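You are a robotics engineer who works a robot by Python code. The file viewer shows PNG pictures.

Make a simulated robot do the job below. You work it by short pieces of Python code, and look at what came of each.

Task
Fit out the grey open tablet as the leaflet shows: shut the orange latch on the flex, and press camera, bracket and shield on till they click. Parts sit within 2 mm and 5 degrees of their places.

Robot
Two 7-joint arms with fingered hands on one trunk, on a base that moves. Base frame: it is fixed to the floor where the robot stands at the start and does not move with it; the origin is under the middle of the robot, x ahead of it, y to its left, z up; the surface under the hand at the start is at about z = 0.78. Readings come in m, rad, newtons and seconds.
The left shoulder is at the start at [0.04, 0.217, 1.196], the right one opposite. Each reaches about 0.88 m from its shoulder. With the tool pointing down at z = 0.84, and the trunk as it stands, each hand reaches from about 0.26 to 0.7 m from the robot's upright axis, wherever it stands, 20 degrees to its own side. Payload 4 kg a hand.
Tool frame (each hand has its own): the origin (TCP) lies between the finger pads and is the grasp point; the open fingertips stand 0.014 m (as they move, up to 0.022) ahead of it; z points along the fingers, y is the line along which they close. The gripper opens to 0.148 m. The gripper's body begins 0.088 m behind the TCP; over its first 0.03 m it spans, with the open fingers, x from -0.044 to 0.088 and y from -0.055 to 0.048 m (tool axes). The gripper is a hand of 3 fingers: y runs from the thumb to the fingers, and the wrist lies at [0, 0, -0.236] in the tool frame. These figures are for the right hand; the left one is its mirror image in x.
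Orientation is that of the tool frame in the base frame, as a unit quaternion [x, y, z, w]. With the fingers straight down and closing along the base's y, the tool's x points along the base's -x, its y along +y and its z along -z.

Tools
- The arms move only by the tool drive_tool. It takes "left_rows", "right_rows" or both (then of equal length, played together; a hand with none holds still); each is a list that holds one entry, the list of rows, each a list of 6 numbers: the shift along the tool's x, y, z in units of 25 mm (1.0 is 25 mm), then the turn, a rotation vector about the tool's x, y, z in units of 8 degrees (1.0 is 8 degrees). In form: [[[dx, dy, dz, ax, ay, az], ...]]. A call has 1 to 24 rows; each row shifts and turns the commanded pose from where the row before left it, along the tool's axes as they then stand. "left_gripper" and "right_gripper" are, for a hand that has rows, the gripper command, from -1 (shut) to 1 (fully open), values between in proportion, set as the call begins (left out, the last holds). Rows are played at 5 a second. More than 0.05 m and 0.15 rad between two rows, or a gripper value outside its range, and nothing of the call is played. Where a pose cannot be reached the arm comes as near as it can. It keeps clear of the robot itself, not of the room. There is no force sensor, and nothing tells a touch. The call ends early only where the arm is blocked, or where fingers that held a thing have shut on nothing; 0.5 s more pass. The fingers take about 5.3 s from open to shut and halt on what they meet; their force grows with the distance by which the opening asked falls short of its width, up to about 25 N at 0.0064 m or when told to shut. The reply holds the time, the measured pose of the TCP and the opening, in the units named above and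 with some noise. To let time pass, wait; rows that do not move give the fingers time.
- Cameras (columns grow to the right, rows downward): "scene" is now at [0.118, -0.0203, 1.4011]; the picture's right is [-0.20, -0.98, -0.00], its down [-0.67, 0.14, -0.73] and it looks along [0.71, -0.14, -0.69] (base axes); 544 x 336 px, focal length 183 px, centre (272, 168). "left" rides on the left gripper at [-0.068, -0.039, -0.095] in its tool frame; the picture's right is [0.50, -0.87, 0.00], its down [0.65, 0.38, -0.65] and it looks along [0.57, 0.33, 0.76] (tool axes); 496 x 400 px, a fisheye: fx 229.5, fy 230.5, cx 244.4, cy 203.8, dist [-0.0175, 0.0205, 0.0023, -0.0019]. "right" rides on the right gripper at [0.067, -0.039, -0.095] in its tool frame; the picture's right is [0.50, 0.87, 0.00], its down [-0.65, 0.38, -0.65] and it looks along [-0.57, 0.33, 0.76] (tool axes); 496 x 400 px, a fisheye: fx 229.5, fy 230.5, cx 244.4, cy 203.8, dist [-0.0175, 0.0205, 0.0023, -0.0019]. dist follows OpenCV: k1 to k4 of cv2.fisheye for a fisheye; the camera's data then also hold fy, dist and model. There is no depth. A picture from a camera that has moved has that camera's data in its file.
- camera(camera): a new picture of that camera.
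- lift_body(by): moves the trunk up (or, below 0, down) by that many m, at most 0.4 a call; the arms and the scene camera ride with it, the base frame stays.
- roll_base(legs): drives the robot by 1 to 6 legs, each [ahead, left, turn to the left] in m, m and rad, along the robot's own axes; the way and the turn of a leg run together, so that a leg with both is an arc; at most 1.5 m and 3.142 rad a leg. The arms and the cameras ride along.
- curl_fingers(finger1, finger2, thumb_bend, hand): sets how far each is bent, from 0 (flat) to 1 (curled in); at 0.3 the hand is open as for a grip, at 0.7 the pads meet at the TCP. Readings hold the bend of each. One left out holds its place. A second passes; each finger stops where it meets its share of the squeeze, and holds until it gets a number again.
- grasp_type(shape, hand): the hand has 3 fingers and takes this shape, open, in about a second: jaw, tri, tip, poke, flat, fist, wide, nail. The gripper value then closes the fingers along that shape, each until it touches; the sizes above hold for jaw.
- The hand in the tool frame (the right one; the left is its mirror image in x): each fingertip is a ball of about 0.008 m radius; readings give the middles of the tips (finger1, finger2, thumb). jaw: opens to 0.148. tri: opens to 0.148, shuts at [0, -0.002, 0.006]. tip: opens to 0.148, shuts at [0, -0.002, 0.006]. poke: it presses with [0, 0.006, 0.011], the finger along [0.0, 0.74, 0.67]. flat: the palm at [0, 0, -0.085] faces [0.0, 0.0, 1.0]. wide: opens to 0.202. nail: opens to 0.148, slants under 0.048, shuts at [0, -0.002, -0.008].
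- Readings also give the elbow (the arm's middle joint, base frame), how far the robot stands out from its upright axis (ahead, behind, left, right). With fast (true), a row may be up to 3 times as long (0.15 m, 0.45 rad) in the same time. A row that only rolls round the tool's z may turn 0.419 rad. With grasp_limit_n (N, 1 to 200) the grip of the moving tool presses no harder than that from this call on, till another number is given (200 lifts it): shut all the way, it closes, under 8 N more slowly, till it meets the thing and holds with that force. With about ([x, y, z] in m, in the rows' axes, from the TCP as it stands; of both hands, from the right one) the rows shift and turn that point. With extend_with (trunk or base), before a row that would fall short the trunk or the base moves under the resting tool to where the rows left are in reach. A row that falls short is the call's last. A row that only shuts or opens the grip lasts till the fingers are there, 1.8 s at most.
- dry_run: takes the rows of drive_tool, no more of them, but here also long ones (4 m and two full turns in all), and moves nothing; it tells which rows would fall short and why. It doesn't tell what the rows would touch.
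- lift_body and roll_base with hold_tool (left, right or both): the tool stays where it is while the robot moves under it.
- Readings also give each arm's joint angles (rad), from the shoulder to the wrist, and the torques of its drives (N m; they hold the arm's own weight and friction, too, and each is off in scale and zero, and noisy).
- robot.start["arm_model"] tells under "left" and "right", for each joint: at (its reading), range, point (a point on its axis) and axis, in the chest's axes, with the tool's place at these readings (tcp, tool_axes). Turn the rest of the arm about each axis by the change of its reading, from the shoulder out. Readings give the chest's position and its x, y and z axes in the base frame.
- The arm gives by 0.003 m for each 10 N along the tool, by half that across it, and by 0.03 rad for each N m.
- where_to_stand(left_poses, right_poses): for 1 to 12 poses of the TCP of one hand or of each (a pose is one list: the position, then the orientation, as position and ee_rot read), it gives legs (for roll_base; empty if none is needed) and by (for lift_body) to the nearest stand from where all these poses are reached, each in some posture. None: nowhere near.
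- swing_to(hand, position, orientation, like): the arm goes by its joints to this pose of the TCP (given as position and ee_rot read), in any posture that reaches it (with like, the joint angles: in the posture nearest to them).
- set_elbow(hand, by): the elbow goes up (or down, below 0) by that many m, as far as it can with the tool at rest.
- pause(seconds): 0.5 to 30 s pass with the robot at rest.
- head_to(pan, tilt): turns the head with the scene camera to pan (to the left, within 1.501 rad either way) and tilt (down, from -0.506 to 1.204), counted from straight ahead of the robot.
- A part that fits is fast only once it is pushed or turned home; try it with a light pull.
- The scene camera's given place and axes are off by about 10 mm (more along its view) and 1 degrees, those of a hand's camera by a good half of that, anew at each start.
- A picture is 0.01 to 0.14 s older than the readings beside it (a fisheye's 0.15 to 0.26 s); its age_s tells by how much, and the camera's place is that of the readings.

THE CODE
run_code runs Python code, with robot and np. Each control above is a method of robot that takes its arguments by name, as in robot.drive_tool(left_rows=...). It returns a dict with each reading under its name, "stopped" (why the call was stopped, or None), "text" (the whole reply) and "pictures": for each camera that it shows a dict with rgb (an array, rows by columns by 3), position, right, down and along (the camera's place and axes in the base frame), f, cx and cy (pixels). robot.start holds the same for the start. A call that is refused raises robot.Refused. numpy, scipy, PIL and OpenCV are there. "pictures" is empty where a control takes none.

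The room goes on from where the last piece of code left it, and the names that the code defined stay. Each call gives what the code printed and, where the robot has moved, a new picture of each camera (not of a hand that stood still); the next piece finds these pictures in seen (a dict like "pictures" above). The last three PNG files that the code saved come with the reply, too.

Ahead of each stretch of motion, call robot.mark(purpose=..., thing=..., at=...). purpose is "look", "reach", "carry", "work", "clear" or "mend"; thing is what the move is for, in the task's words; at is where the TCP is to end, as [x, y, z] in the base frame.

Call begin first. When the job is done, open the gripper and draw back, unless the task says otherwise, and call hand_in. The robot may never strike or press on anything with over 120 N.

Request:
begin()

```text
The code runs in /workdir/runs/start0.
time_s: 0.0
left_position: [0.4474, 0.0573, 1.0691]
left_ee_rot: [-0.001, 1.0, 0.001, 0.0]
left_opening: 0.148
left_shape: jaw
left_bend: [0.3, 0.3, 0.3]
left_fingertips: [[-0.0708, 0.0412, 0.0057], [0.0715, 0.0414, 0.0062], [0.0007, -0.082, 0.0064]]
left_joint angles: [1.845, 0.396, -1.578, 1.822, -1.944, 1.957, -0.78]
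left_joint torques: [21.77, -0.65, 7.57, -3.78, 0.03, 0.08, -0.28]
left_elbow: [0.3792, 0.3292, 1.2919]
right_position: [0.4088, -0.3236, 1.1137]
right_ee_rot: [0.0, 1.0, 0.001, -0.001]
right_opening: 0.148
right_shape: jaw
right_bend: [0.3, 0.3, 0.3]
right_fingertips: [[0.0713, 0.0414, 0.0067], [-0.0711, 0.0417, 0.0059], [0.0, -0.0825, 0.0061]]
right_joint angles: [1.81, 1.061, -1.353, 1.977, -2.236, 2.457, 1.599]
right_joint torques: [13.73, -1.61, 5.59, -1.23, -0.02, 0.07, -0.18]
right_elbow: [0.2355, -0.5205, 1.2505]
trunk travel left (down, up): [-0.367, 0.139]
robot x, y, heading: [-0.0039, 0.0021, 0.002]
stands out: [0.544, 0.276, 0.384, 0.594]
chest position: [0.0053, -0.0011, 1.1956]
chest axes: [[1.0, 0.0, -0.0043], [0.0, 1.0, 0.0012], [0.0043, -0.0012, 1.0]]
head pan, tilt: [-0.201, 0.752]
at 0 s; pictures: scene, right, left
```

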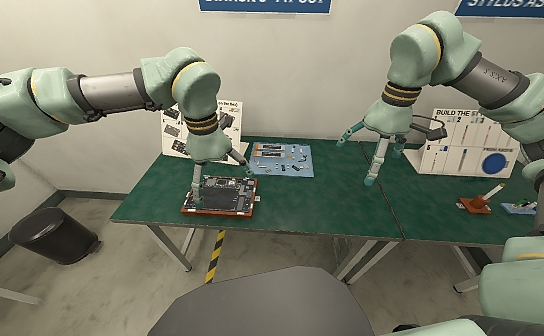

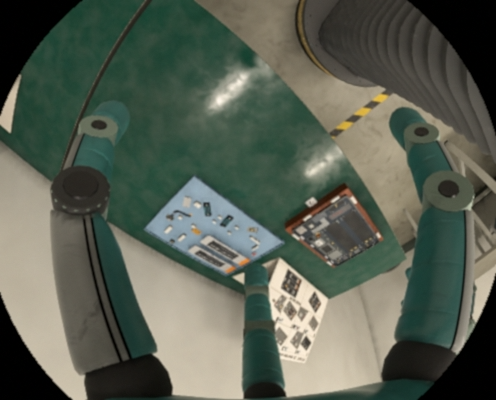

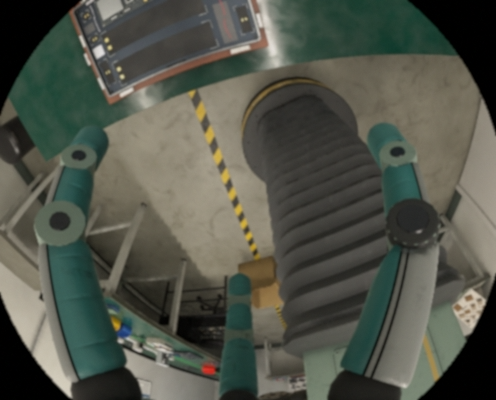

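```python
import numpy as np, cv2
from PIL import Image
S=robot.start
print(S.keys())
for k,p in S['pictures'].items():
    print(k,{a:(b if a!='rgb' else b.shape) for a,b in p.items()})
print(S['arm_model'])
def up(img,box=None,s=4,name='a.png'):
    if box: img=img[box[1]:box[3],box[0]:box[2]]
    o=cv2.resize(np.ascontiguousarray(img),None,fx=s,fy=s,interpolation=cv2.INTER_CUBIC)
    Image.fromarray(o).save(name)
up(S['pictures']['scene']['rgb'],(140,80,340,230),6,'a.png')
up(S['pictures']['right']['rgb'],(130,160,400,370),5,'b.png')
```

```text
dict_keys(['stopped', 'text', 'time_s', 'left_position', 'left_ee_rot', 'left_opening', 'left_shape', 'left_bend', 'left_fingertips', 'left_joint angles', 'left_joint torques', 'left_elbow', 'right_position', 'right_ee_rot', 'right_opening', 'right_shape', 'right_bend', 'right_fingertips', 'right_joint angles', 'right_joint torques', 'right_elbow', 'trunk travel left (down, up)', 'robot x, y, heading', 'stands out', 'chest position', 'chest axes', 'head pan, tilt', 'pictures', 'arm_model'])
scene {'position': array([ 0.118 , -0.0203,  1.4011]), 'right': array([-1.986e-01, -9.801e-01, -3.000e-04]), 'down': array([-0.6726,  0.1366, -0.7273]), 'along': array([ 0.7128, -0.1442, -0.6863]), 'f': 183.0, 'cx': 272.0, 'cy': 168.0, 'age_s': 0.038, 'rgb': (336, 544, 3)}
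right {'position': array([ 0.344 , -0.3623,  1.2073]), 'right': array([-0.4999,  0.866 ,  0.0014]), 'down': array([0.6565, 0.378 , 0.6528]), 'along': array([ 0.5648,  0.3272, -0.7575]), 'f': 229.5, 'cx': 244.4, 'cy': 203.8, 'fy': 230.5, 'dist': array([-0.0175,  0.0205,  0.0023, -0.0019]), 'model': 'fisheye', 'age_s': 0.23, 'rgb': (400, 496, 3)}
left {'position': array([0.5167, 0.0184, 1.1633]), 'right': array([-0.4977, -0.8674, -0.002 ]), 'down': array([-0.6564,  0.3751,  0.6546]), 'along': array([-0.567 ,  0.3271, -0.756 ]), 'f': 229.5, 'cx': 244.4, 'cy': 203.8, 'fy': 230.5, 'dist': array([-0.0175,  0.0205,  0.0023, -0.0019]), 'model': 'fisheye', 'age_s': 0.221, 'rgb': (400, 496, 3)}
{'left': {'at': [1.84499, 0.39567, -1.57778, 1.8216, -1.9436, 1.95651, -0.77964], 'range': [[-1.15192, 2.96706], [-0.40143, 2.56563], [-2.56563, 2.56563], [0.03491, 2.51327], [-2.86234, 2.86234], [-2.86234, 2.86234], [-3.00197, 3.00197]], 'point': [[0.0348, 0.1479, 0.0008], [0.0348, 0.218, 0.0007], [0.132, 0.2603, 0.0285], [0.37, 0.3311, 0.0962], [0.4112, 0.2475, 0.1074], [0.4378, 0.0606, 0.1139], [0.4382, 0.0606, 0.0589]], 'axis': [[0.0, -1.0, 0.0012], [-0.2749, 0.0012, 0.9615], [-0.8872, -0.3857, -0.2532], [0.2723, 0.0053, -0.9622], [-0.1407, 0.9895, -0.0343], [0.6114, 0.6099, 0.5042], [-0.0079, 0.0013, 1.0]], 'slides': [False, False, False, False, False, False, False], 'tcp': [0.4396, 0.0603, -0.1218], 'tool_axes': [[-1.0, -0.0009, -0.0079], [-0.0009, 1.0, -0.0013], [0.0079, -0.0013, -1.0]]}, 'right': {'at': [1.81008, 1.06046, -1.35246, 1.97816, -2.23594, 2.4576, 1.5982], 'range': [[-1.15192, 2.96706], [-0.40143, 2.56563], [-2.56563, 2.56563], [0.03491, 2.51327], [-2.86234, 2.86234], [-2.86234, 2.86234], [-3.00197, 3.00197]], 'point': [[0.0348, -0.145, 0.0012], [0.0348, -0.2151, 0.0012],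 [0.0868, -0.3107, 0.0143], [0.2312, -0.5194, 0.0571], [0.3, -0.4681, 0.095], [0.3989, -0.3201, 0.1582], [0.3993, -0.3201, 0.1032]], 'axis': [[0.0, -1.0, 0.0012], [0.2412, -0.0012, -0.9705], [0.474, -0.8725, 0.1189], [-0.4189, -0.1047, 0.902], [0.5234, 0.7839, 0.3341], [-0.02, 0.865, -0.5013], [0.0076, -0.0011, -1.0]], 'slides': [False, False, False, False, False, False, False], 'tcp': [0.4007, -0.3203, -0.0775], 'tool_axes': [[-1.0, 0.0, -0.0076], [0.0, 1.0, -0.0011], [0.0076, -0.0011, -1.0]]}}
at 0 s; pictures: a.png, b.png
```

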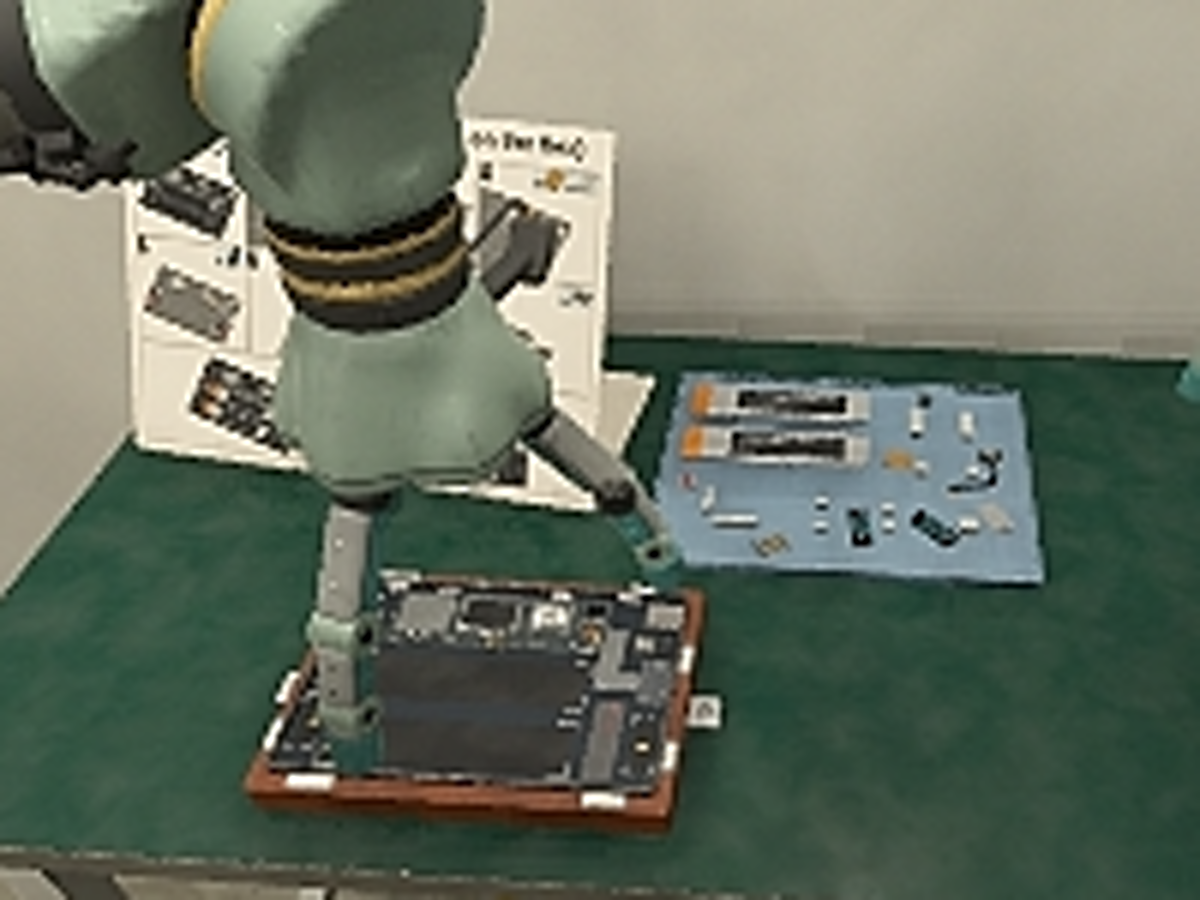

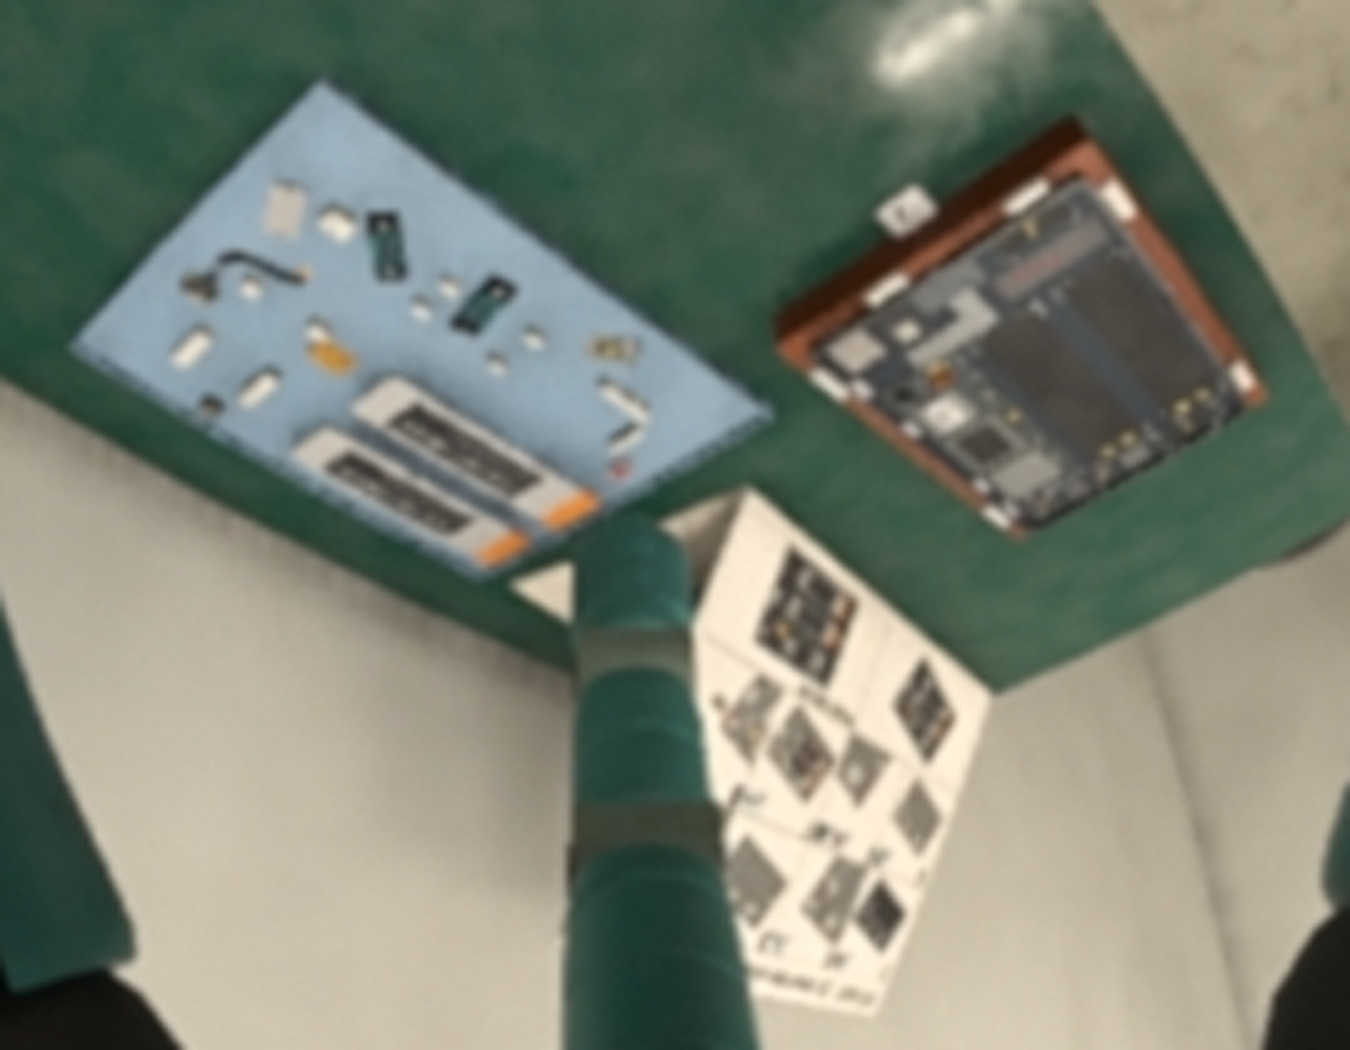

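```python
from scipy.spatial.transform import Rotation as Rot, Slerp
np.set_printoptions(precision=4,suppress=True,linewidth=150)
def camR(p):
    M=np.stack([p['right'],p['down'],p['along']],1)
    U,_,V=np.linalg.svd(M); return U@V
def proj(p,P):
    P=np.asarray(P,float); q=(P-np.asarray(p['position']))@camR(p)
    if p.get('model')=='fisheye':
        r=np.hypot(q[...,0],q[...,1])+1e-12; th=np.arctan2(r,q[...,2]); k=p['dist']
        td=th*(1+k[0]*th**2+k[1]*th**4+k[2]*th**6+k[3]*th**8)
        td=np.where(th>1.5,10,td)
        return np.stack([p['f']*td*q[...,0]/r+p['cx'],p['fy']*td*q[...,1]/r+p['cy']],-1)
    return np.stack([p['f']*q[...,0]/q[...,2]+p['cx'],p['f']*q[...,1]/q[...,2]+p['cy']],-1)
def ray(p,uv):
    uv=np.asarray(uv,float)
    x=(uv[...,0]-p['cx'])/p['f']; y=(uv[...,1]-p['cy'])/p.get('fy',p['f'])
    if p.get('model')=='fisheye':
        td=np.hypot(x,y)+1e-12; th=td.copy(); k=p['dist']
        for i in range(20): th=td/(1+k[0]*th**2+k[1]*th**4+k[2]*th**6+k[3]*th**8)
        q=np.stack([np.sin(th)*x/td,np.sin(th)*y/td,np.cos(th)],-1)
    else:
        q=np.stack([x,y,np.ones_like(x)],-1); q/=np.linalg.norm(q,axis=-1,keepdims=True)
    return q@camR(p).T
def onz(p,uv,z):
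    d=ray(p,uv); o=np.asarray(p['position']); t=(z-o[2])/d[...,2]
    return o+d*t[...,None]
def tri(obs):
    A=np.zeros((3,3));b=np.zeros(3)
    for p,uv in obs:
        d=ray(p,uv); M=np.eye(3)-np.outer(d,d); A+=M; b+=M@np.asarray(p['position'])
    X=np.linalg.solve(A,b)
    return X,[np.round(proj(p,X)-uv,1) for p,uv in obs]
sc=S['pictures']['scene']; rr=S['pictures']['right']; ll=S['pictures']['left']
f=lambda u,v:(140+u/6-.42,80+v/6-.42)
g=lambda u,v:(130+u/5-.4,160+v/5-.4)
for n,a,b in [('mat near right',(1043,582),(323,80)),('mat far right',(1025,392),(70,348)),('leaf bot right',(598,510),(750,487)),('leaf bot left',(137,447),(993,697)),('leaf top left',(122,120),(878,1015)),('jig near right top',(668,815),(1087,140)),('jig near left top',(246,785),(1268,397)),('jig far right',(703,590),(778,348))]:
    print(n,tri([(sc,f(*a)),(rr,g(*b))]),onz(sc,f(*a),.78),onz(rr,g(*b),.78))
print(ray(sc,f(615,130)))
```

```text
mat near right (array([ 0.6386, -0.3188,  0.8022]), [array([0.6, 1.3]), array([-0.6,  2.9])]) [ 0.6666 -0.3303  0.78  ] [ 0.6466 -0.3184  0.78  ]
mat far right (array([ 0.8663, -0.3848,  0.8078]), [array([0.1, 0.7]), array([-0.5,  1.2])]) [ 0.9076 -0.4038  0.78  ] [ 0.8961 -0.3861  0.78  ]
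leaf bot right (array([0.7729, 0.0042, 0.8135]), [array([0.3, 1.3]), array([-0.6,  2.1])]) [0.8206 0.0061 0.78  ] [0.7992 0.0302 0.78  ]
leaf bot left (array([0.9188, 0.3738, 0.8212]), [array([0.2, 1.3]), array([-0.4,  1.4])]) [0.9874 0.4053 0.78  ] [0.9676 0.4418 0.78  ]
leaf top left (array([1.0437, 0.3222, 1.055 ]), [array([ 0. , -1.5]), array([ 0.7, -1.5])]) [1.7464 0.587  0.78  ] [2.3949 1.6308 0.78  ]
jig near right top (array([ 0.4798, -0.0194,  0.8263]), [array([0.7, 1.6]), array([-0.5,  2.8])]) [ 0.5167 -0.0174  0.78  ] [0.4893 0.0171 0.78  ]
jig near left top (array([0.543 , 0.2257, 0.8362]), [array([0.6, 1.9]), array([-0.5,  2.3])]) [0.5948 0.2537 0.78  ] [0.5643 0.3052 0.78  ]
jig far right (array([ 0.6582, -0.0646,  0.8257]), [array([0.4, 1.5]), array([-0.7,  2.6])]) [ 0.7111 -0.0675  0.78  ] [ 0.6862 -0.0339  0.78  ]
[ 0.9199 -0.0314 -0.3909]
at 0 s; pictures: none, as the robot has not moved
```

```python
def orth(M):
    U,_,V=np.linalg.svd(M); return U@V
CAMT={}
for h in('left','right'):
    R=Rot.from_quat(S[h+'_ee_rot']).as_matrix(); p=np.array(S[h+'_position']); c=S['pictures'][h]
    CAMT[h]=(R.T@(c['position']-p), R.T@camR(c)); print(h,CAMT[h])
CMD={h:[np.array(S[h+'_position']),Rot.from_quat(S[h+'_ee_rot']).as_matrix()] for h in('left','right')}
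LAST=S
def meas(h,r=None):
    r=r or LAST
    return np.array(r[h+'_position']),Rot.from_quat(r[h+'_ee_rot']).as_matrix()
def path(start,wps,step=0.04,astep=0.13,n=None,ease=True):
    # poses along start->wps, corners rounded
    ps=[np.array(start[0],float)]+[np.array(w[0],float) for w in wps]; Rs=[start[1]]+[w[1] for w in wps]
    L=[max(np.linalg.norm(ps[i+1]-ps[i])/step,Rot.from_matrix(Rs[i].T@Rs[i+1]).magnitude()/astep,1e-6) for i in range(len(wps))]
    s=np.r_[0,np.cumsum(L)]
    if n is None: n=int(min(24,max(1,np.ceil(s[-1]*(1.25 if ease else 1)-1e-6))))
    u=np.arange(1,n+1)/n
    if ease and n>3:
        a=min(.6,max(0,n/s[-1]*1.08-1)); u=u-a*np.sin(2*np.pi*u)/(2*np.pi)
    t=np.clip(u*s[-1],0,s[-1])
    sl=Slerp(s,Rot.from_matrix(Rs))
    return [(np.array([np.interp(x,s,[p[k] for p in ps]) for k in range(3)]),sl(x).as_matrix()) for x in t]
def torows(start,poses):
    p,R=start; rows=[]
    for q,Q in poses:
        rows.append([float(x) for x in np.r_[R.T@(q-p)/0.025,Rot.from_matrix(R.T@Q).as_rotvec()/np.radians(8)]]); p,R=q,Q
    return rows
def dry(h,wps,**k):
    r=robot.dry_run(**{h+'_rows':[torows(CMD[h],path(CMD[h],wps,**k))]}); print(r['text']); return r
def report(r,hs):
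    print('t',r['time_s'],'stopped',r['stopped'])
    for h in hs:
        p,R=meas(h,r); print(h,p,'err mm',np.round((p-CMD[h][0])*1000,1),'rot err deg',np.round(np.degrees(Rot.from_matrix(R@CMD[h][1].T).as_rotvec()),2),'open',r[h+'_opening'],'q',r[h+'_joint angles'],'tq',r[h+'_joint torques'])
def move(h,wps,grip=None,kw={},**k):
    global LAST
    poses=path(CMD[h],wps,**k)
    a={h+'_rows':[torows(CMD[h],poses)]}
    if grip is not None: a[h+'_gripper']=grip
    r=robot.drive_tool(**a,**kw); LAST=r
    CMD[h]=[poses[-1][0],poses[-1][1]]
    report(r,[h])
    if r['stopped']: print(r['text'])
    return r
def campose(h,C,T,dip=0,roll=0):
    L=np.array(T,float)-C; L/=np.linalg.norm(L)
    rt=np.cross(L,[0,0,1]); rt/=np.linalg.norm(rt); dn=np.cross(L,rt)
    Rc=np.stack([rt,dn,L],1)@Rot.from_euler('z',roll,degrees=True).as_matrix()@Rot.from_euler('x',-dip,degrees=True).as_matrix()
    R=Rc@CAMT[h][1].T
    return np.array(C)-R@CAMT[h][0],R
P1=campose('left',np.array([0.725,0.272,1.04]),[0.94,0.185,0.915],dip=18)
print(P1)
r=dry('left',[P1])
```

```text
left (array([-0.0692, -0.0389, -0.0943]), array([[ 0.4994,  0.6556,  0.5663],
       [-0.8664,  0.3777,  0.3267],
       [ 0.0003, -0.6538,  0.7566]]))
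right (array([ 0.065 , -0.0385, -0.0935]), array([[ 0.4999, -0.6552, -0.5663],
       [ 0.8661,  0.3793,  0.3257],
       [ 0.0014, -0.6533,  0.7571]]))
(array([0.8046, 0.2388, 0.952 ]), array([[-0.2643,  0.2809,  0.9226],
       [-0.4318,  0.8209, -0.3736],
       [-0.8624, -0.4971, -0.0957]]))
every row is in reach
left fingertips at the last pose, as now bent (base frame): [[0.841, 0.302, 0.993], [0.803, 0.24, 0.871], [0.787, 0.17, 0.993]]
at 0 s; pictures: scene
```

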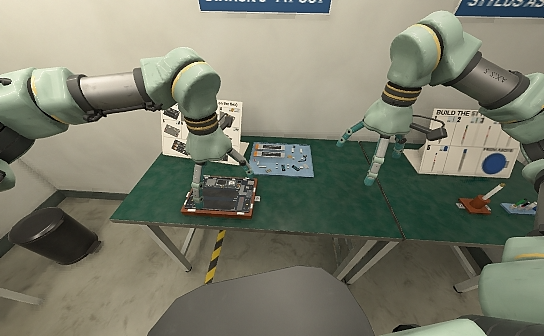

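```python
robot.mark(purpose="look",thing="leaflet",at=P1[0].tolist())
r=move('left',[P1])
def snap(c,n=8):
    ps=[]; 
    for i in range(n):
        r=robot.camera(camera=c); ps.append(r['pictures'][c])
    p=dict(ps[-1]); p['avg']=np.mean([q['rgb'].astype(np.float32) for q in ps],0); p['rgb']=np.clip(p['avg']+.5,0,255).astype(np.uint8)
    for k in('position','right','down','along'): p[k]=np.mean([q[k] for q in ps],0)
    p['reply']=r
    return p
L1=snap('left'); print(L1['reply']['text'])
up(L1['rgb'],(60,0,440,280),4,'a.png')
```

```text
t 4.4 stopped None
left [0.8059 0.2407 0.9544] err mm [1.3 1.9 2.4] rot err deg [-0.19 -0.01 -0.17] open 0.148 q [1.021, 0.581, -1.15, 0.981, -2.484, -0.106, -0.517] tq [23.96, 2.62, 6.61, 2.53, 0.0, -0.36, -0.35]
taken
at 4 s; pictures: scene, left, a.png
```

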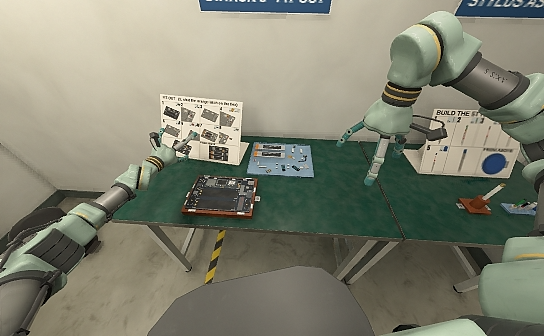

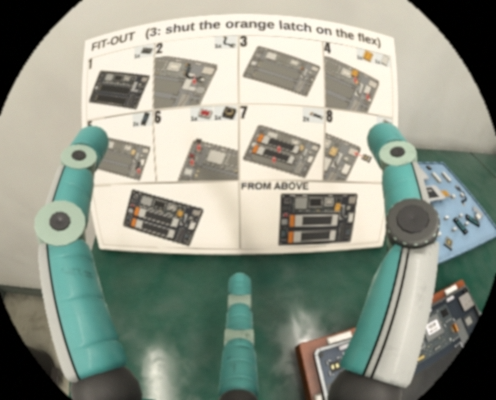

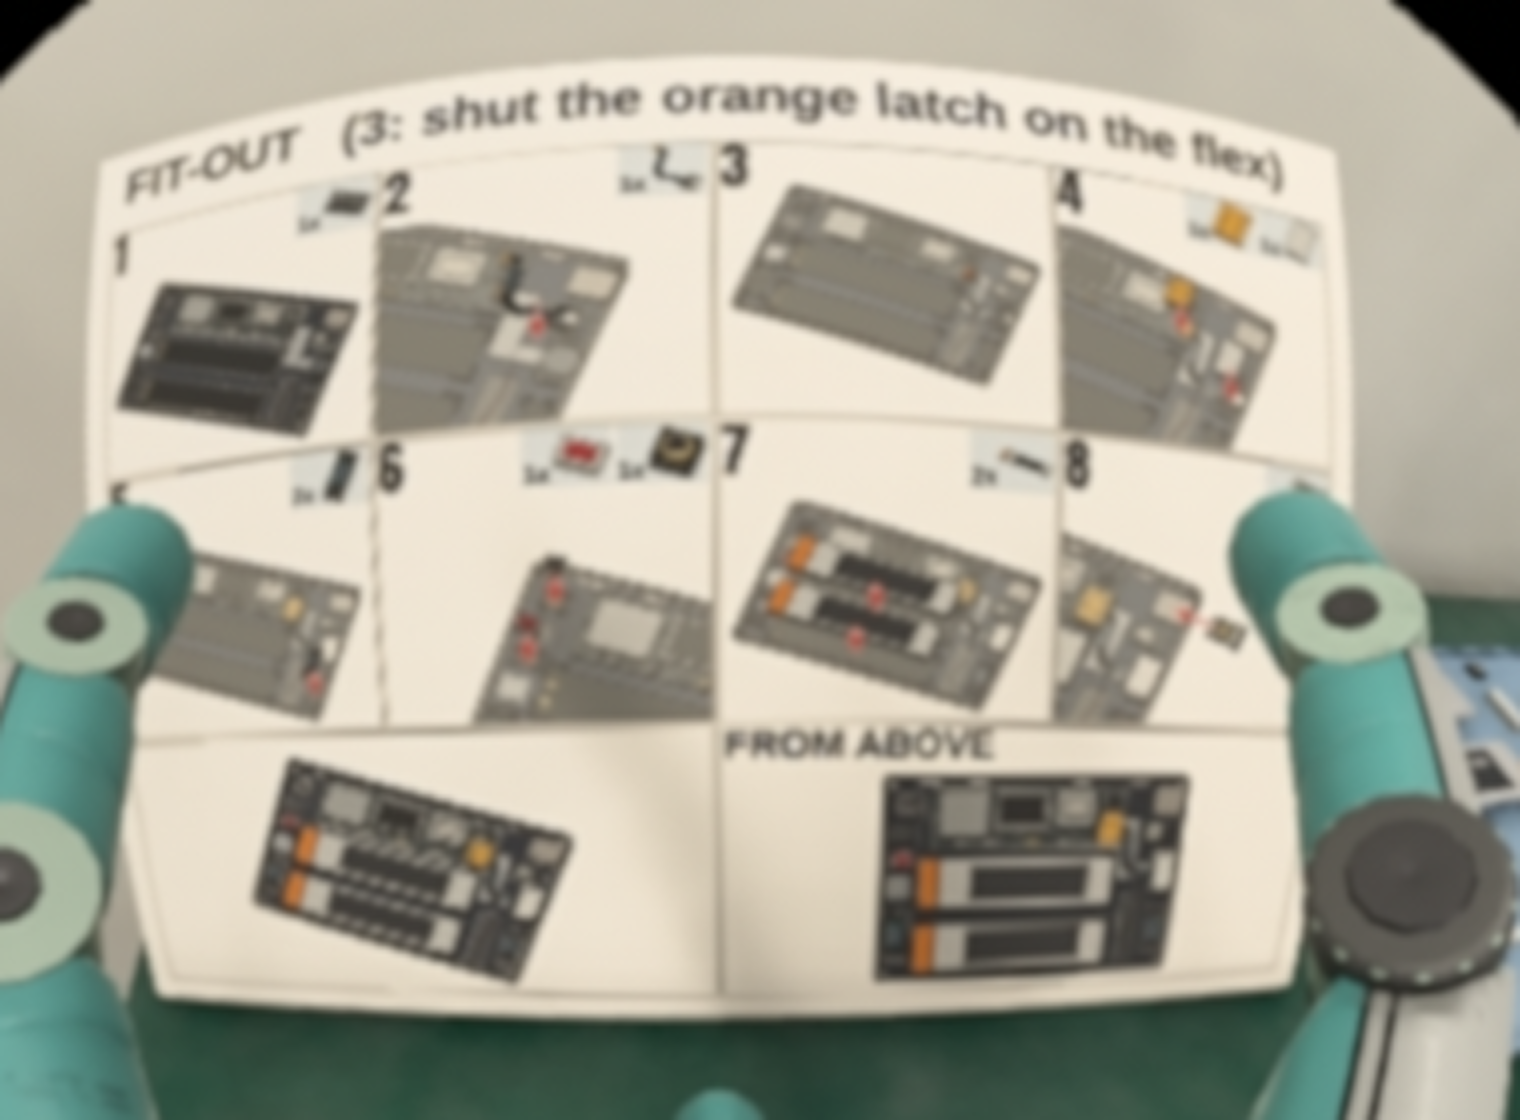

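```python
import time
t0=time.time(); a=robot.camera(camera='left'); b=robot.camera(camera='left'); print(time.time()-t0, np.std(a['pictures']['left']['rgb'].astype(float)-b['pictures']['left']['rgb']), a.keys(), a['pictures']['left']['position'],b['pictures']['left']['position'],a['pictures']['left']['along'],b['pictures']['left']['along'])
L1=snap('left',24)
def sharp(img,sig=1.0,lam=0.004):
    img=img.astype(np.float32); P=16; I=cv2.copyMakeBorder(img,P,P,P,P,cv2.BORDER_REFLECT)
    fy=np.fft.fftfreq(I.shape[0])[:,None]; fx=np.fft.fftfreq(I.shape[1])[None]
    H=np.exp(-2*np.pi**2*sig**2*(fx**2+fy**2)); W=H*(1+lam)/(H*H+lam)
    O=np.real(np.fft.ifft2(np.fft.fft2(I,axes=(0,1))*W[...,None],axes=(0,1)))
    return np.clip(O[P:-P,P:-P],0,255).astype(np.uint8)
sh=sharp(L1['avg'],1.0,0.002)
up(sh,(140,25,410,115),6,'a.png'); up(sh,(90,100,400,190),5.5,'b.png'); up(sh,(110,180,370,255),6.5,'c.png')
```

```text
0.49857521057128906 3.853324532642752 dict_keys(['stopped', 'text', 'taken', 'pictures']) [0.7263 0.2732 1.0402] [0.7263 0.2732 1.0402] [ 0.639  -0.2603 -0.7238] [ 0.639  -0.2603 -0.7238]
at 4 s; pictures: a.png, b.png, c.png
```

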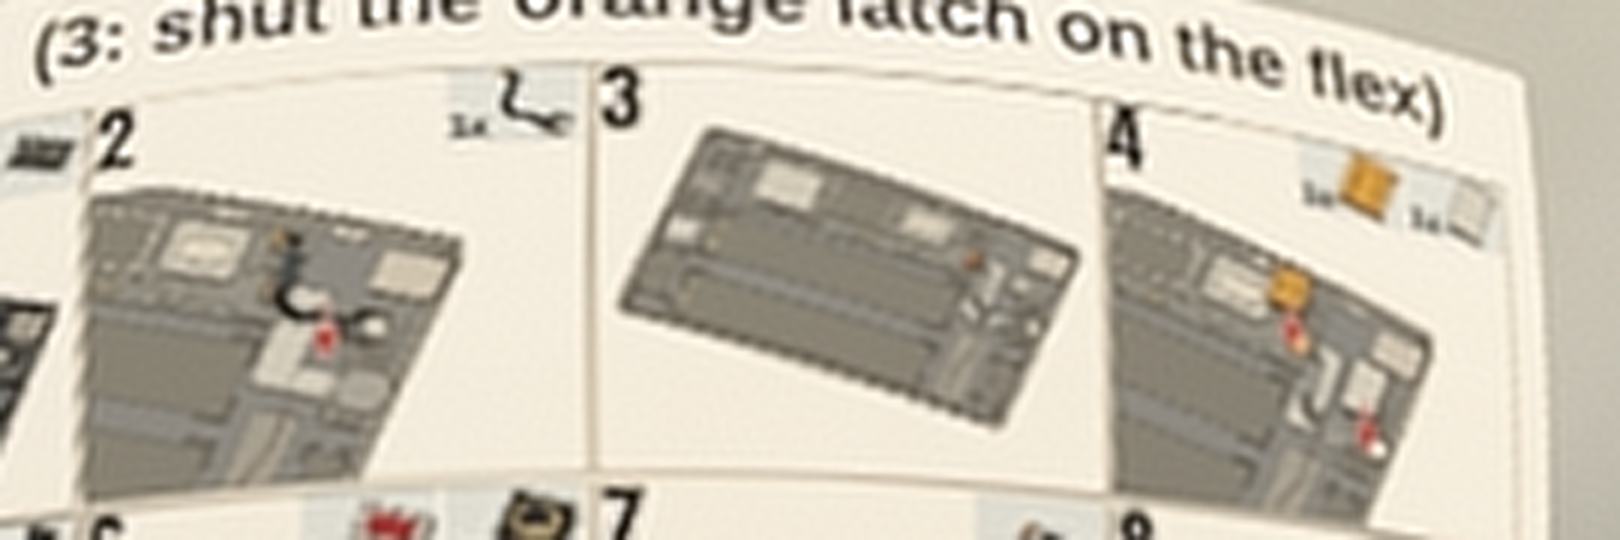

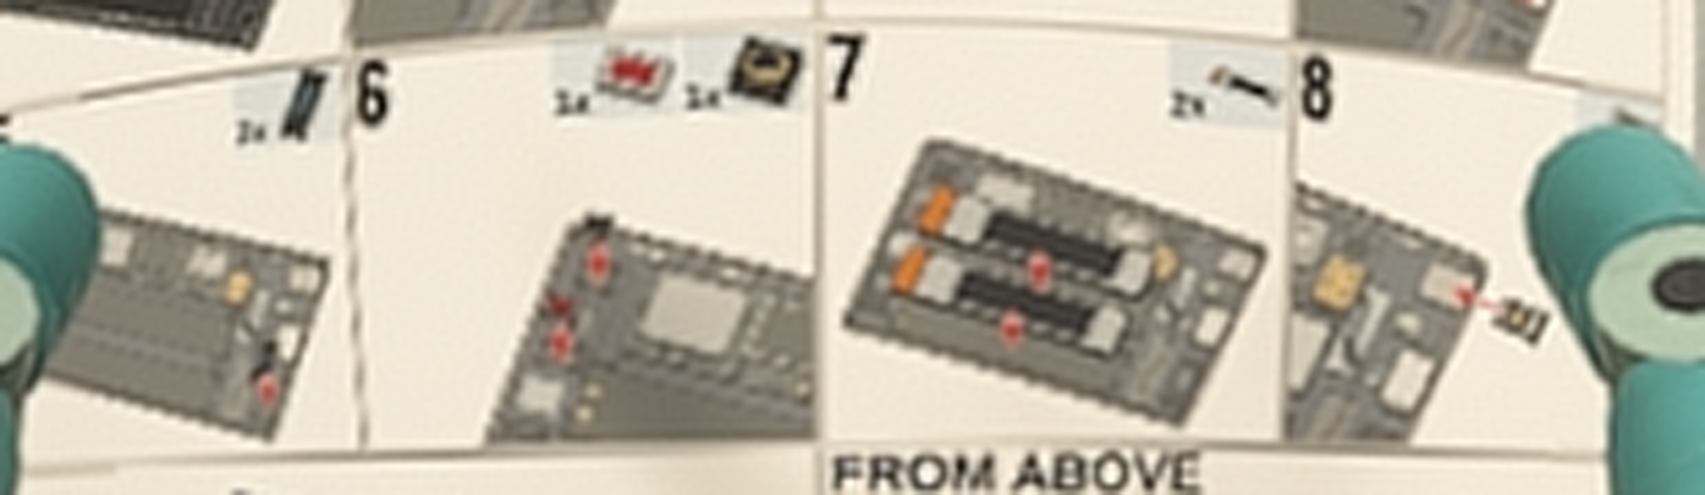

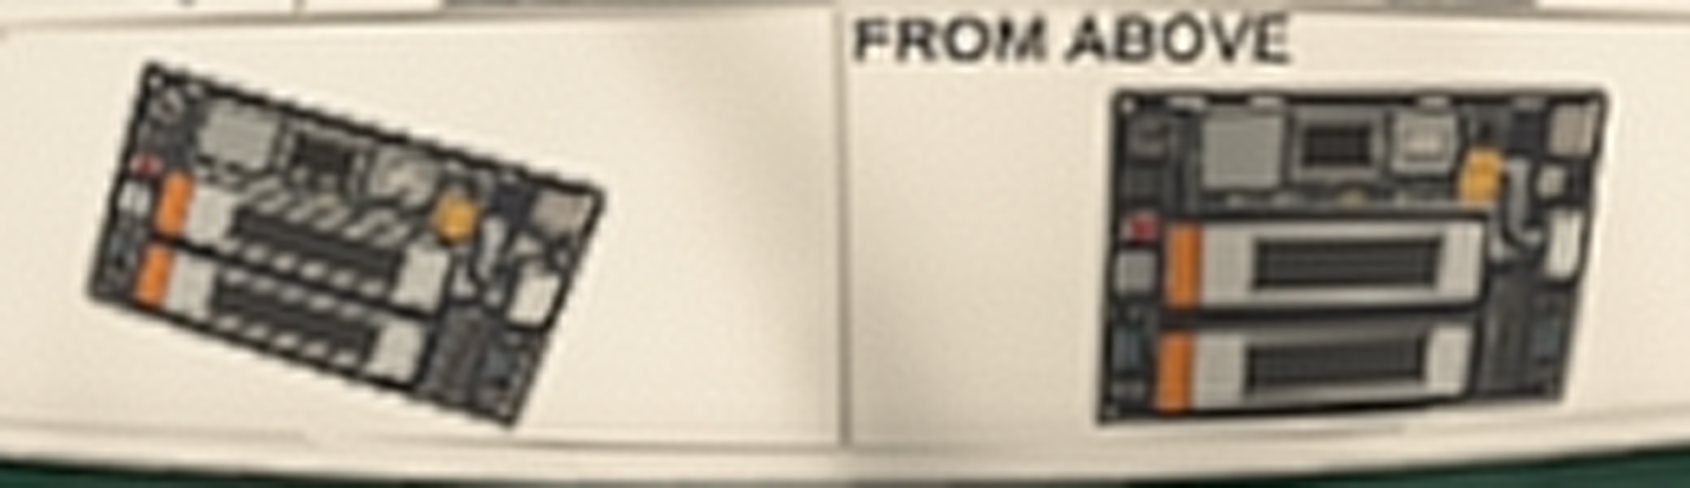

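```python
SC1=snap('scene',12); R1=snap('right',16)
up(SC1['rgb'],(140,80,340,230),7,'a.png'); up(sharp(R1['avg'],1.0,0.003),(130,160,400,370),5,'b.png')
uvL=np.array([(85,40),(393.5,37.3),(382.2,246.5),(99.3,248.5)])
from scipy.optimize import least_squares
def leaf(x):
    R=Rot.from_euler('ZY',[x[3],x[4]]).as_matrix(); w,hh=x[5],x[6]
    return x[:3]+np.array([[0,w/2,hh],[0,-w/2,hh],[0,-w/2,0],[0,w/2,0]])@R.T
for z in(.78,.79,.80):
    o=least_squares(lambda x:np.r_[(proj(L1,leaf(x))-uvL).ravel(),(x[2]-z)*1e4],[.87,.2,.79,-.38,.5,.42,.3]); print(o.x,o.fun); print(leaf(o.x),proj(SC1,leaf(o.x)),proj(R1,leaf(o.x)))
```

```text
[ 0.8739  0.2194  0.78   -0.3733  0.5233  0.4287  0.3068] [ 0.0428  0.1157  0.0405 -0.116  -0.0037 -0.0053 -0.0036  0.0054 -0.    ]
[[ 1.0948  0.3631  1.0458]
 [ 0.9385 -0.0361  1.0458]
 [ 0.7957  0.0198  0.78  ]
 [ 0.952   0.419   0.78  ]] [[154.3618  96.4065]
 [239.728  102.9877]
 [236.9391 168.3304]
 [158.1964 158.5896]] [[304.5158 361.1987]
 [239.2079 347.2535]
 [277.6143 255.1698]
 [327.4768 296.4652]]
[ 0.8682  0.2215  0.79   -0.3733  0.5233  0.4122  0.2951] [ 0.0428  0.1157  0.0405 -0.116  -0.0037 -0.0053 -0.0036  0.0054  0.    ]
[[ 1.0806  0.3596  1.0456]
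 [ 0.9303 -0.0242  1.0456]
 [ 0.793   0.0296  0.79  ]
 [ 0.9433  0.4134  0.79  ]] [[154.3881  97.5598]
 [237.2111 104.017 ]
 [234.6953 167.4835]
 [158.1211 158.0419]] [[306.2025 360.4638]
 [244.248  347.1115]
 [280.9009 258.1262]
 [328.4578 297.4012]]
[ 0.8625  0.2235  0.8    -0.3733  0.5233  0.3957  0.2833] [ 0.0428  0.1157  0.0405 -0.116  -0.0037 -0.0053 -0.0036  0.0054 -0.    ]
[[ 1.0665  0.3562  1.0453]
 [ 0.9222 -0.0123  1.0453]
 [ 0.7904  0.0393  0.8   ]
 [ 0.9347  0.4078  0.8   ]] [[154.415   98.7383]
 [234.6486 105.065 ]
 [232.3997 166.6171]
 [158.0438 157.48  ]] [[307.9269 359.7052]
 [249.302  346.926 ]
 [284.2084 261.096 ]
 [329.4631 298.36  ]]
at 4 s; pictures: a.png, b.png
```

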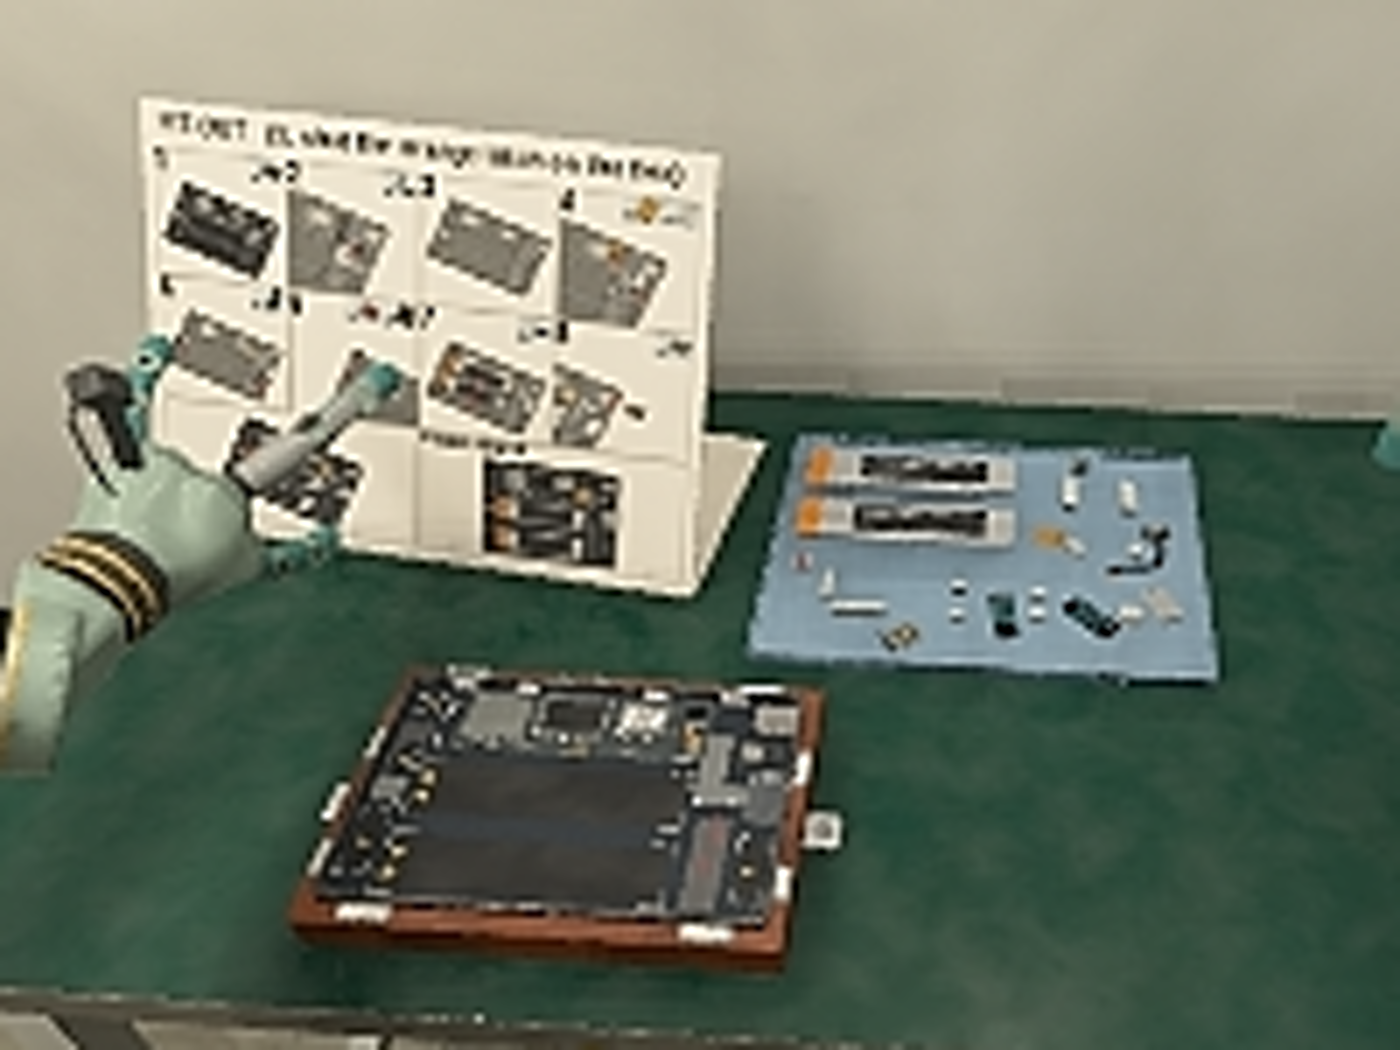

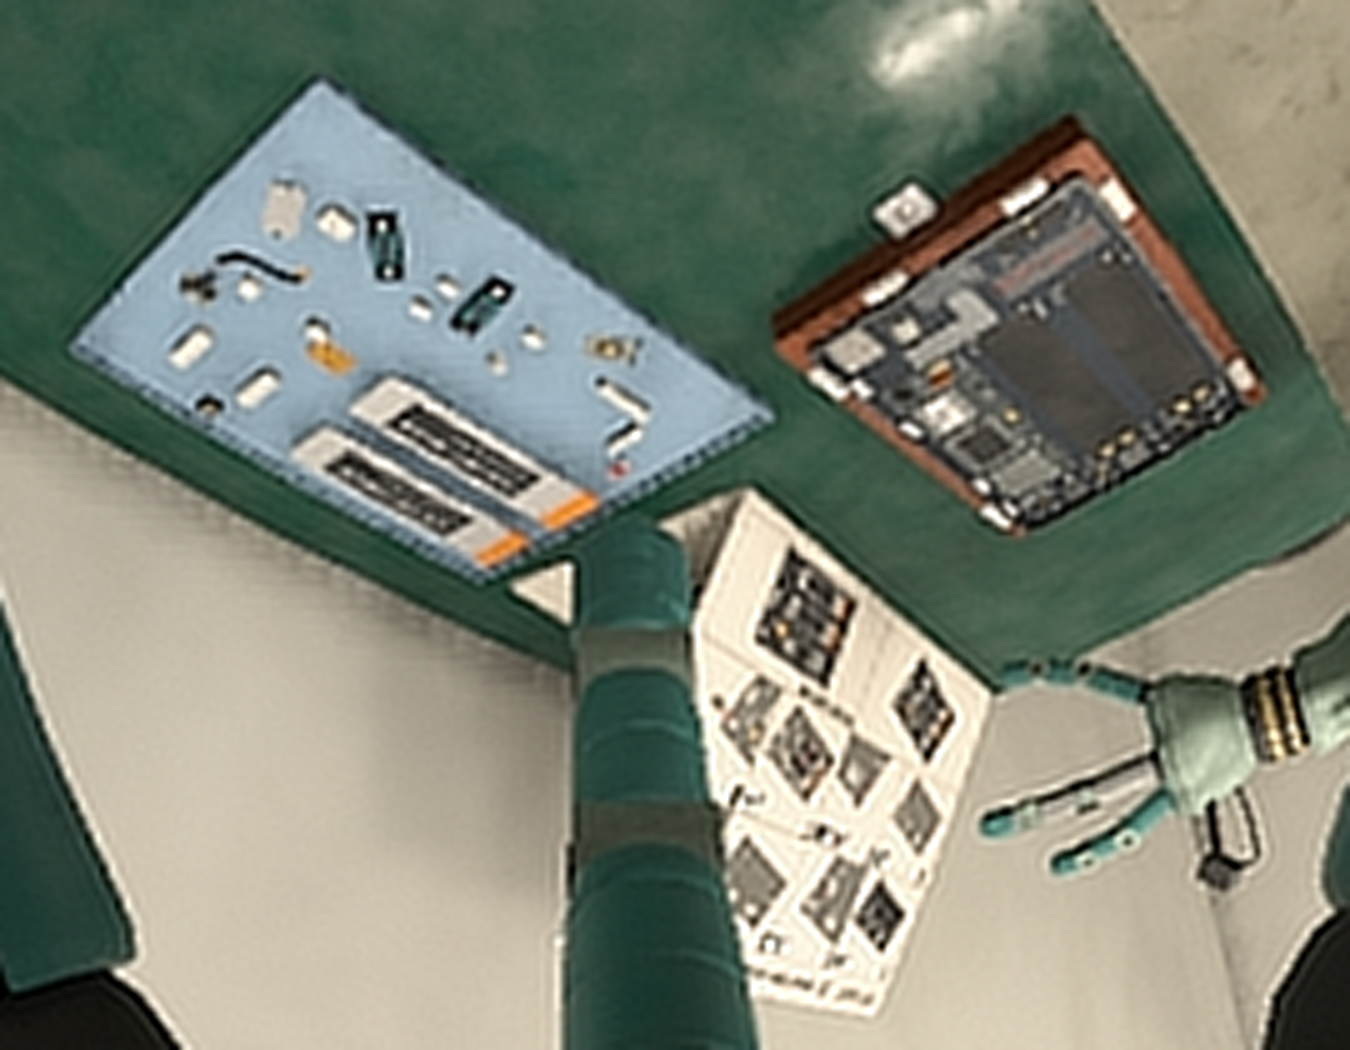

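```python
print('edge right cam',onz(rr,np.array([(200,5),(265,65),(330,135),(375,200),(403,255)]),.78))
print('edge left cam',onz(ll,np.array([(110,125),(200,92),(300,67),(420,54)]),.78))
print('edge scene',onz(sc,np.array([(110,220),(250,230),(402,238),(505,245)]),.78))
print('legs feet',onz(sc,np.array([(188,268),(345,283),(355,283)]),0))
print('base rim',onz(ll,np.array([(243,125),(260,90),(300,77),(340,92),(357,130)]),.25),onz(rr,np.array([(297,10),(305,45),(330,75),(365,86)]),.25))
parts={'shield':(285,210),'cam':(200,287),'flexend':(303,272),'bracket':(333,357),'spk1':(385,245),'spk2':(483,305),'sim':(613,348),'red':(620,468),'vib':(210,405),'bat1':(470,450),'bat2':(410,497)}
for k,v in parts.items(): print(k,onz(rr,g(*v),.785))
for k,v in {'nr':(1075,175),'nl':(1252,400),'fr':(808,352),'fl':(1030,530)}.items(): print(k,onz(rr,g(*v),.81))
def Rdown(yaw,tilt=None):
    # yaw: deg, turn about base z from the start pose (closing along base y)
    return Rot.from_euler('z',yaw,degrees=True).as_matrix()@np.diag([-1.,1,-1])
def pose7(p,R): return [float(x) for x in np.r_[p,Rot.from_matrix(R).as_quat()]]
ps=[pose7(p,Rdown(y)) for p,y in [((.87,-.3,.79),0),((.9,-.15,.79),76),((.9,-.15,.86),76),((.8,-.06,.79),0),((.55,.02,.82),-14),((.6,.25,.82),-14),((.73,.22,.82),-14),((.73,.22,.88),76),((.58,.15,.82),76)]]
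print(robot.where_to_stand(right_poses=ps)['text'])
```

```text
edge right cam [[ 0.3207 -0.4609  0.78  ]
 [ 0.3646 -0.3076  0.78  ]
 [ 0.4097 -0.1172  0.78  ]
 [ 0.4726  0.1249  0.78  ]
 [ 0.5801  0.4992  0.78  ]]
edge left cam [[ 0.535   0.3112  0.78  ]
 [ 0.4792  0.1263  0.78  ]
 [ 0.4368 -0.0383  0.78  ]
 [ 0.3827 -0.2739  0.78  ]]
edge scene [[ 0.6033  0.51    0.78  ]
 [ 0.4568 -0.0071  0.78  ]
 [ 0.3204 -0.5277  0.78  ]
 [ 0.2287 -0.8553  0.78  ]]
legs feet [[ 0.6824  0.4714  0.    ]
 [ 0.3765 -0.5709  0.    ]
 [ 0.3632 -0.6365  0.    ]]
base rim [[ 0.2122  0.202   0.25  ]
 [ 0.3119  0.0674  0.25  ]
 [ 0.2891 -0.099   0.25  ]
 [ 0.1627 -0.2308  0.25  ]
 [-0.039  -0.2511  0.25  ]] [[ 0.1241 -0.258   0.25  ]
 [ 0.2285 -0.1525  0.25  ]
 [ 0.2689  0.0077  0.25  ]
 [ 0.2018  0.1707  0.25  ]]
shield [ 0.7237 -0.3068  0.785 ]
cam [ 0.7982 -0.3293  0.785 ]
flexend [ 0.7585 -0.2837  0.785 ]
bracket [ 0.811 -0.246  0.785]
spk1 [ 0.7196 -0.2538  0.785 ]
spk2 [ 0.7323 -0.1922  0.785 ]
sim [ 0.7264 -0.1166  0.785 ]
red [ 0.816  -0.0569  0.785 ]
vib [ 0.8909 -0.2953  0.785 ]
bat1 [ 0.8458 -0.1438  0.785 ]
bat2 [ 0.9098 -0.155   0.785 ]
nr [0.4972 0.0005 0.81  ]
nl [0.5564 0.2488 0.81  ]
fr [ 0.657  -0.0411  0.81  ]
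fl [0.7228 0.2071 0.81  ]
legs: [[0.225, 0.0, 0.0], [0.0, 0.0, 0.524]]
by: -0.2
at 4 s; pictures: scene
```

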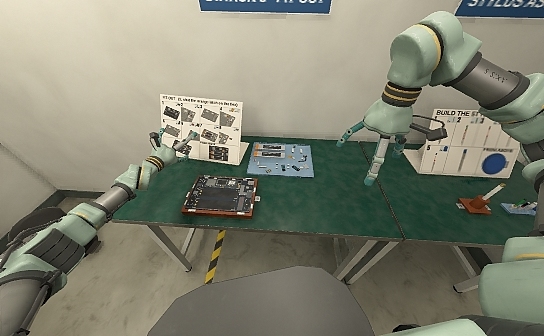

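```python
up(ll['rgb'],(200,60,496,400),3,'a.png'); up(R1['rgb'],(270,0,496,200),4,'b.png')
for p,pts in [(ll,[(260,140),(268,200),(275,260),(284,330),(345,115),(370,165),(440,265)]),(rr,[(355,68),(400,95),(450,120),(488,140)])]:
    for uv in pts:
        d=ray(p,np.array(uv,float)); o=p['position']; dd=d[:2]/np.linalg.norm(d[:2]); n=np.array([-dd[1],dd[0]]); t=-(o[:2]@dd)
        print(uv,'az',round(np.degrees(np.arctan2(d[1],d[0])),1),'n',n,'off',round(o[:2]@n,3),'z',round(o[2]+t/np.linalg.norm(d[:2])*d[2],2))
AM=S['arm_model']
def fk(h,q,pts=False):
    m=AM[h]; R=np.eye(3); t=np.zeros(3); out=[]
    for i in range(7):
        a=np.array(m['axis'][i]); a/=np.linalg.norm(a); c=np.array(m['point'][i])
        out.append(R@c+t)
        Ri=Rot.from_rotvec(a*(q[i]-m['at'][i])).as_matrix()
        t=t+R@(c-Ri@c); R=R@Ri
    p=R@np.array(m['tcp'])+t; Rt=R@orth(np.array(m['tool_axes']).T)
    return (p,Rt,np.array(out)) if pts else (p,Rt)
def chest(r): return np.array(r['chest position']),orth(np.array(r['chest axes']).T)
for r in (S,LAST):
  for h in('left','right'):
    c,C=chest(r); p,R=fk(h,r[h+'_joint angles']); print(h,c+C@p-r[h+'_position'],Rot.from_matrix(C@R@meas(h,r)[1].T).as_rotvec())
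print(LAST['text'])
```

```text
(260, 140) az 159.0 n [-0.3589 -0.9334] off -0.203 z 0.15
(268, 200) az 159.2 n [-0.3559 -0.9345] off -0.201 z 0.6
(275, 260) az 159.3 n [-0.3535 -0.9354] off -0.2 z 0.83
(284, 330) az 160.0 n [-0.3423 -0.9396] off -0.194 z 1.02
(345, 115) az -153.0 n [ 0.4546 -0.8907] off 0.219 z 0.34
(370, 165) az -159.5 n [ 0.3509 -0.9364] off 0.164 z 0.62
(440, 265) az -158.1 n [ 0.3733 -0.9277] off 0.176 z 1.0
(355, 68) az 111.4 n [-0.9309 -0.3652] off -0.188 z 0.27
(400, 95) az 108.5 n [-0.9482 -0.3178] off -0.211 z 0.63
(450, 120) az 109.8 n [-0.941  -0.3383] off -0.201 z 0.83
(488, 140) az 111.1 n [-0.9327 -0.3606] off -0.19 z 0.94
left [-0.0031  0.0023  0.0028] [-0.0015 -0.0036 -0.0012]
right [-0.0029  0.002   0.0022] [-0.0016 -0.0052 -0.0022]
left [-0.0032  0.0004  0.0038] [ 0.     -0.0032  0.0026]
right [-0.0049  0.0007  0.0033] [-0.0003 -0.0041 -0.0008]
time_s: 4.4
left_position: [0.8059, 0.2407, 0.9544]
left_ee_rot: [-0.051, 0.738, -0.297, 0.604]
left_opening: 0.148
left_shape: jaw
left_bend: [0.3, 0.3, 0.3]
left_fingertips: [[-0.0708, 0.0412, 0.0057], [0.0715, 0.0414, 0.0062], [0.0007, -0.082, 0.0064]]
left_joint angles: [1.021, 0.581, -1.15, 0.981, -2.484, -0.106, -0.517]
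left_joint torques: [23.96, 2.62, 6.61, 2.53, 0.0, -0.36, -0.35]
left_elbow: [0.318, 0.3937, 1.0421]
right_position: [0.411, -0.3221, 1.1131]
right_ee_rot: [0.0, 1.0, 0.001, -0.001]
right_opening: 0.148
right_shape: jaw
right_bend: [0.3, 0.3, 0.3]
right_fingertips: [[0.0713, 0.0414, 0.0067], [-0.0711, 0.0417, 0.0059], [0.0, -0.0825, 0.0061]]
right_joint angles: [1.808, 1.061, -1.351, 1.977, -2.234, 2.456, 1.599]
right_joint torques: [13.69, -1.75, 5.75, -1.27, -0.05, 0.03, -0.16]
right_elbow: [0.2366, -0.5201, 1.251]
left joints allow a turn about the tool's z of: [2.793, -3.84]
trunk travel left (down, up): [-0.367, 0.139]
robot x, y, heading: [-0.0039, 0.0021, 0.002]
stands out: [0.852, 0.276, 0.467, 0.594]
chest position: [0.0057, -0.0012, 1.1961]
chest axes: [[1.0, 0.0, -0.0044], [0.0, 1.0, 0.0004], [0.0044, -0.0004, 1.0]]
head pan, tilt: [-0.201, 0.752]
at 4 s; pictures: a.png, b.png
```

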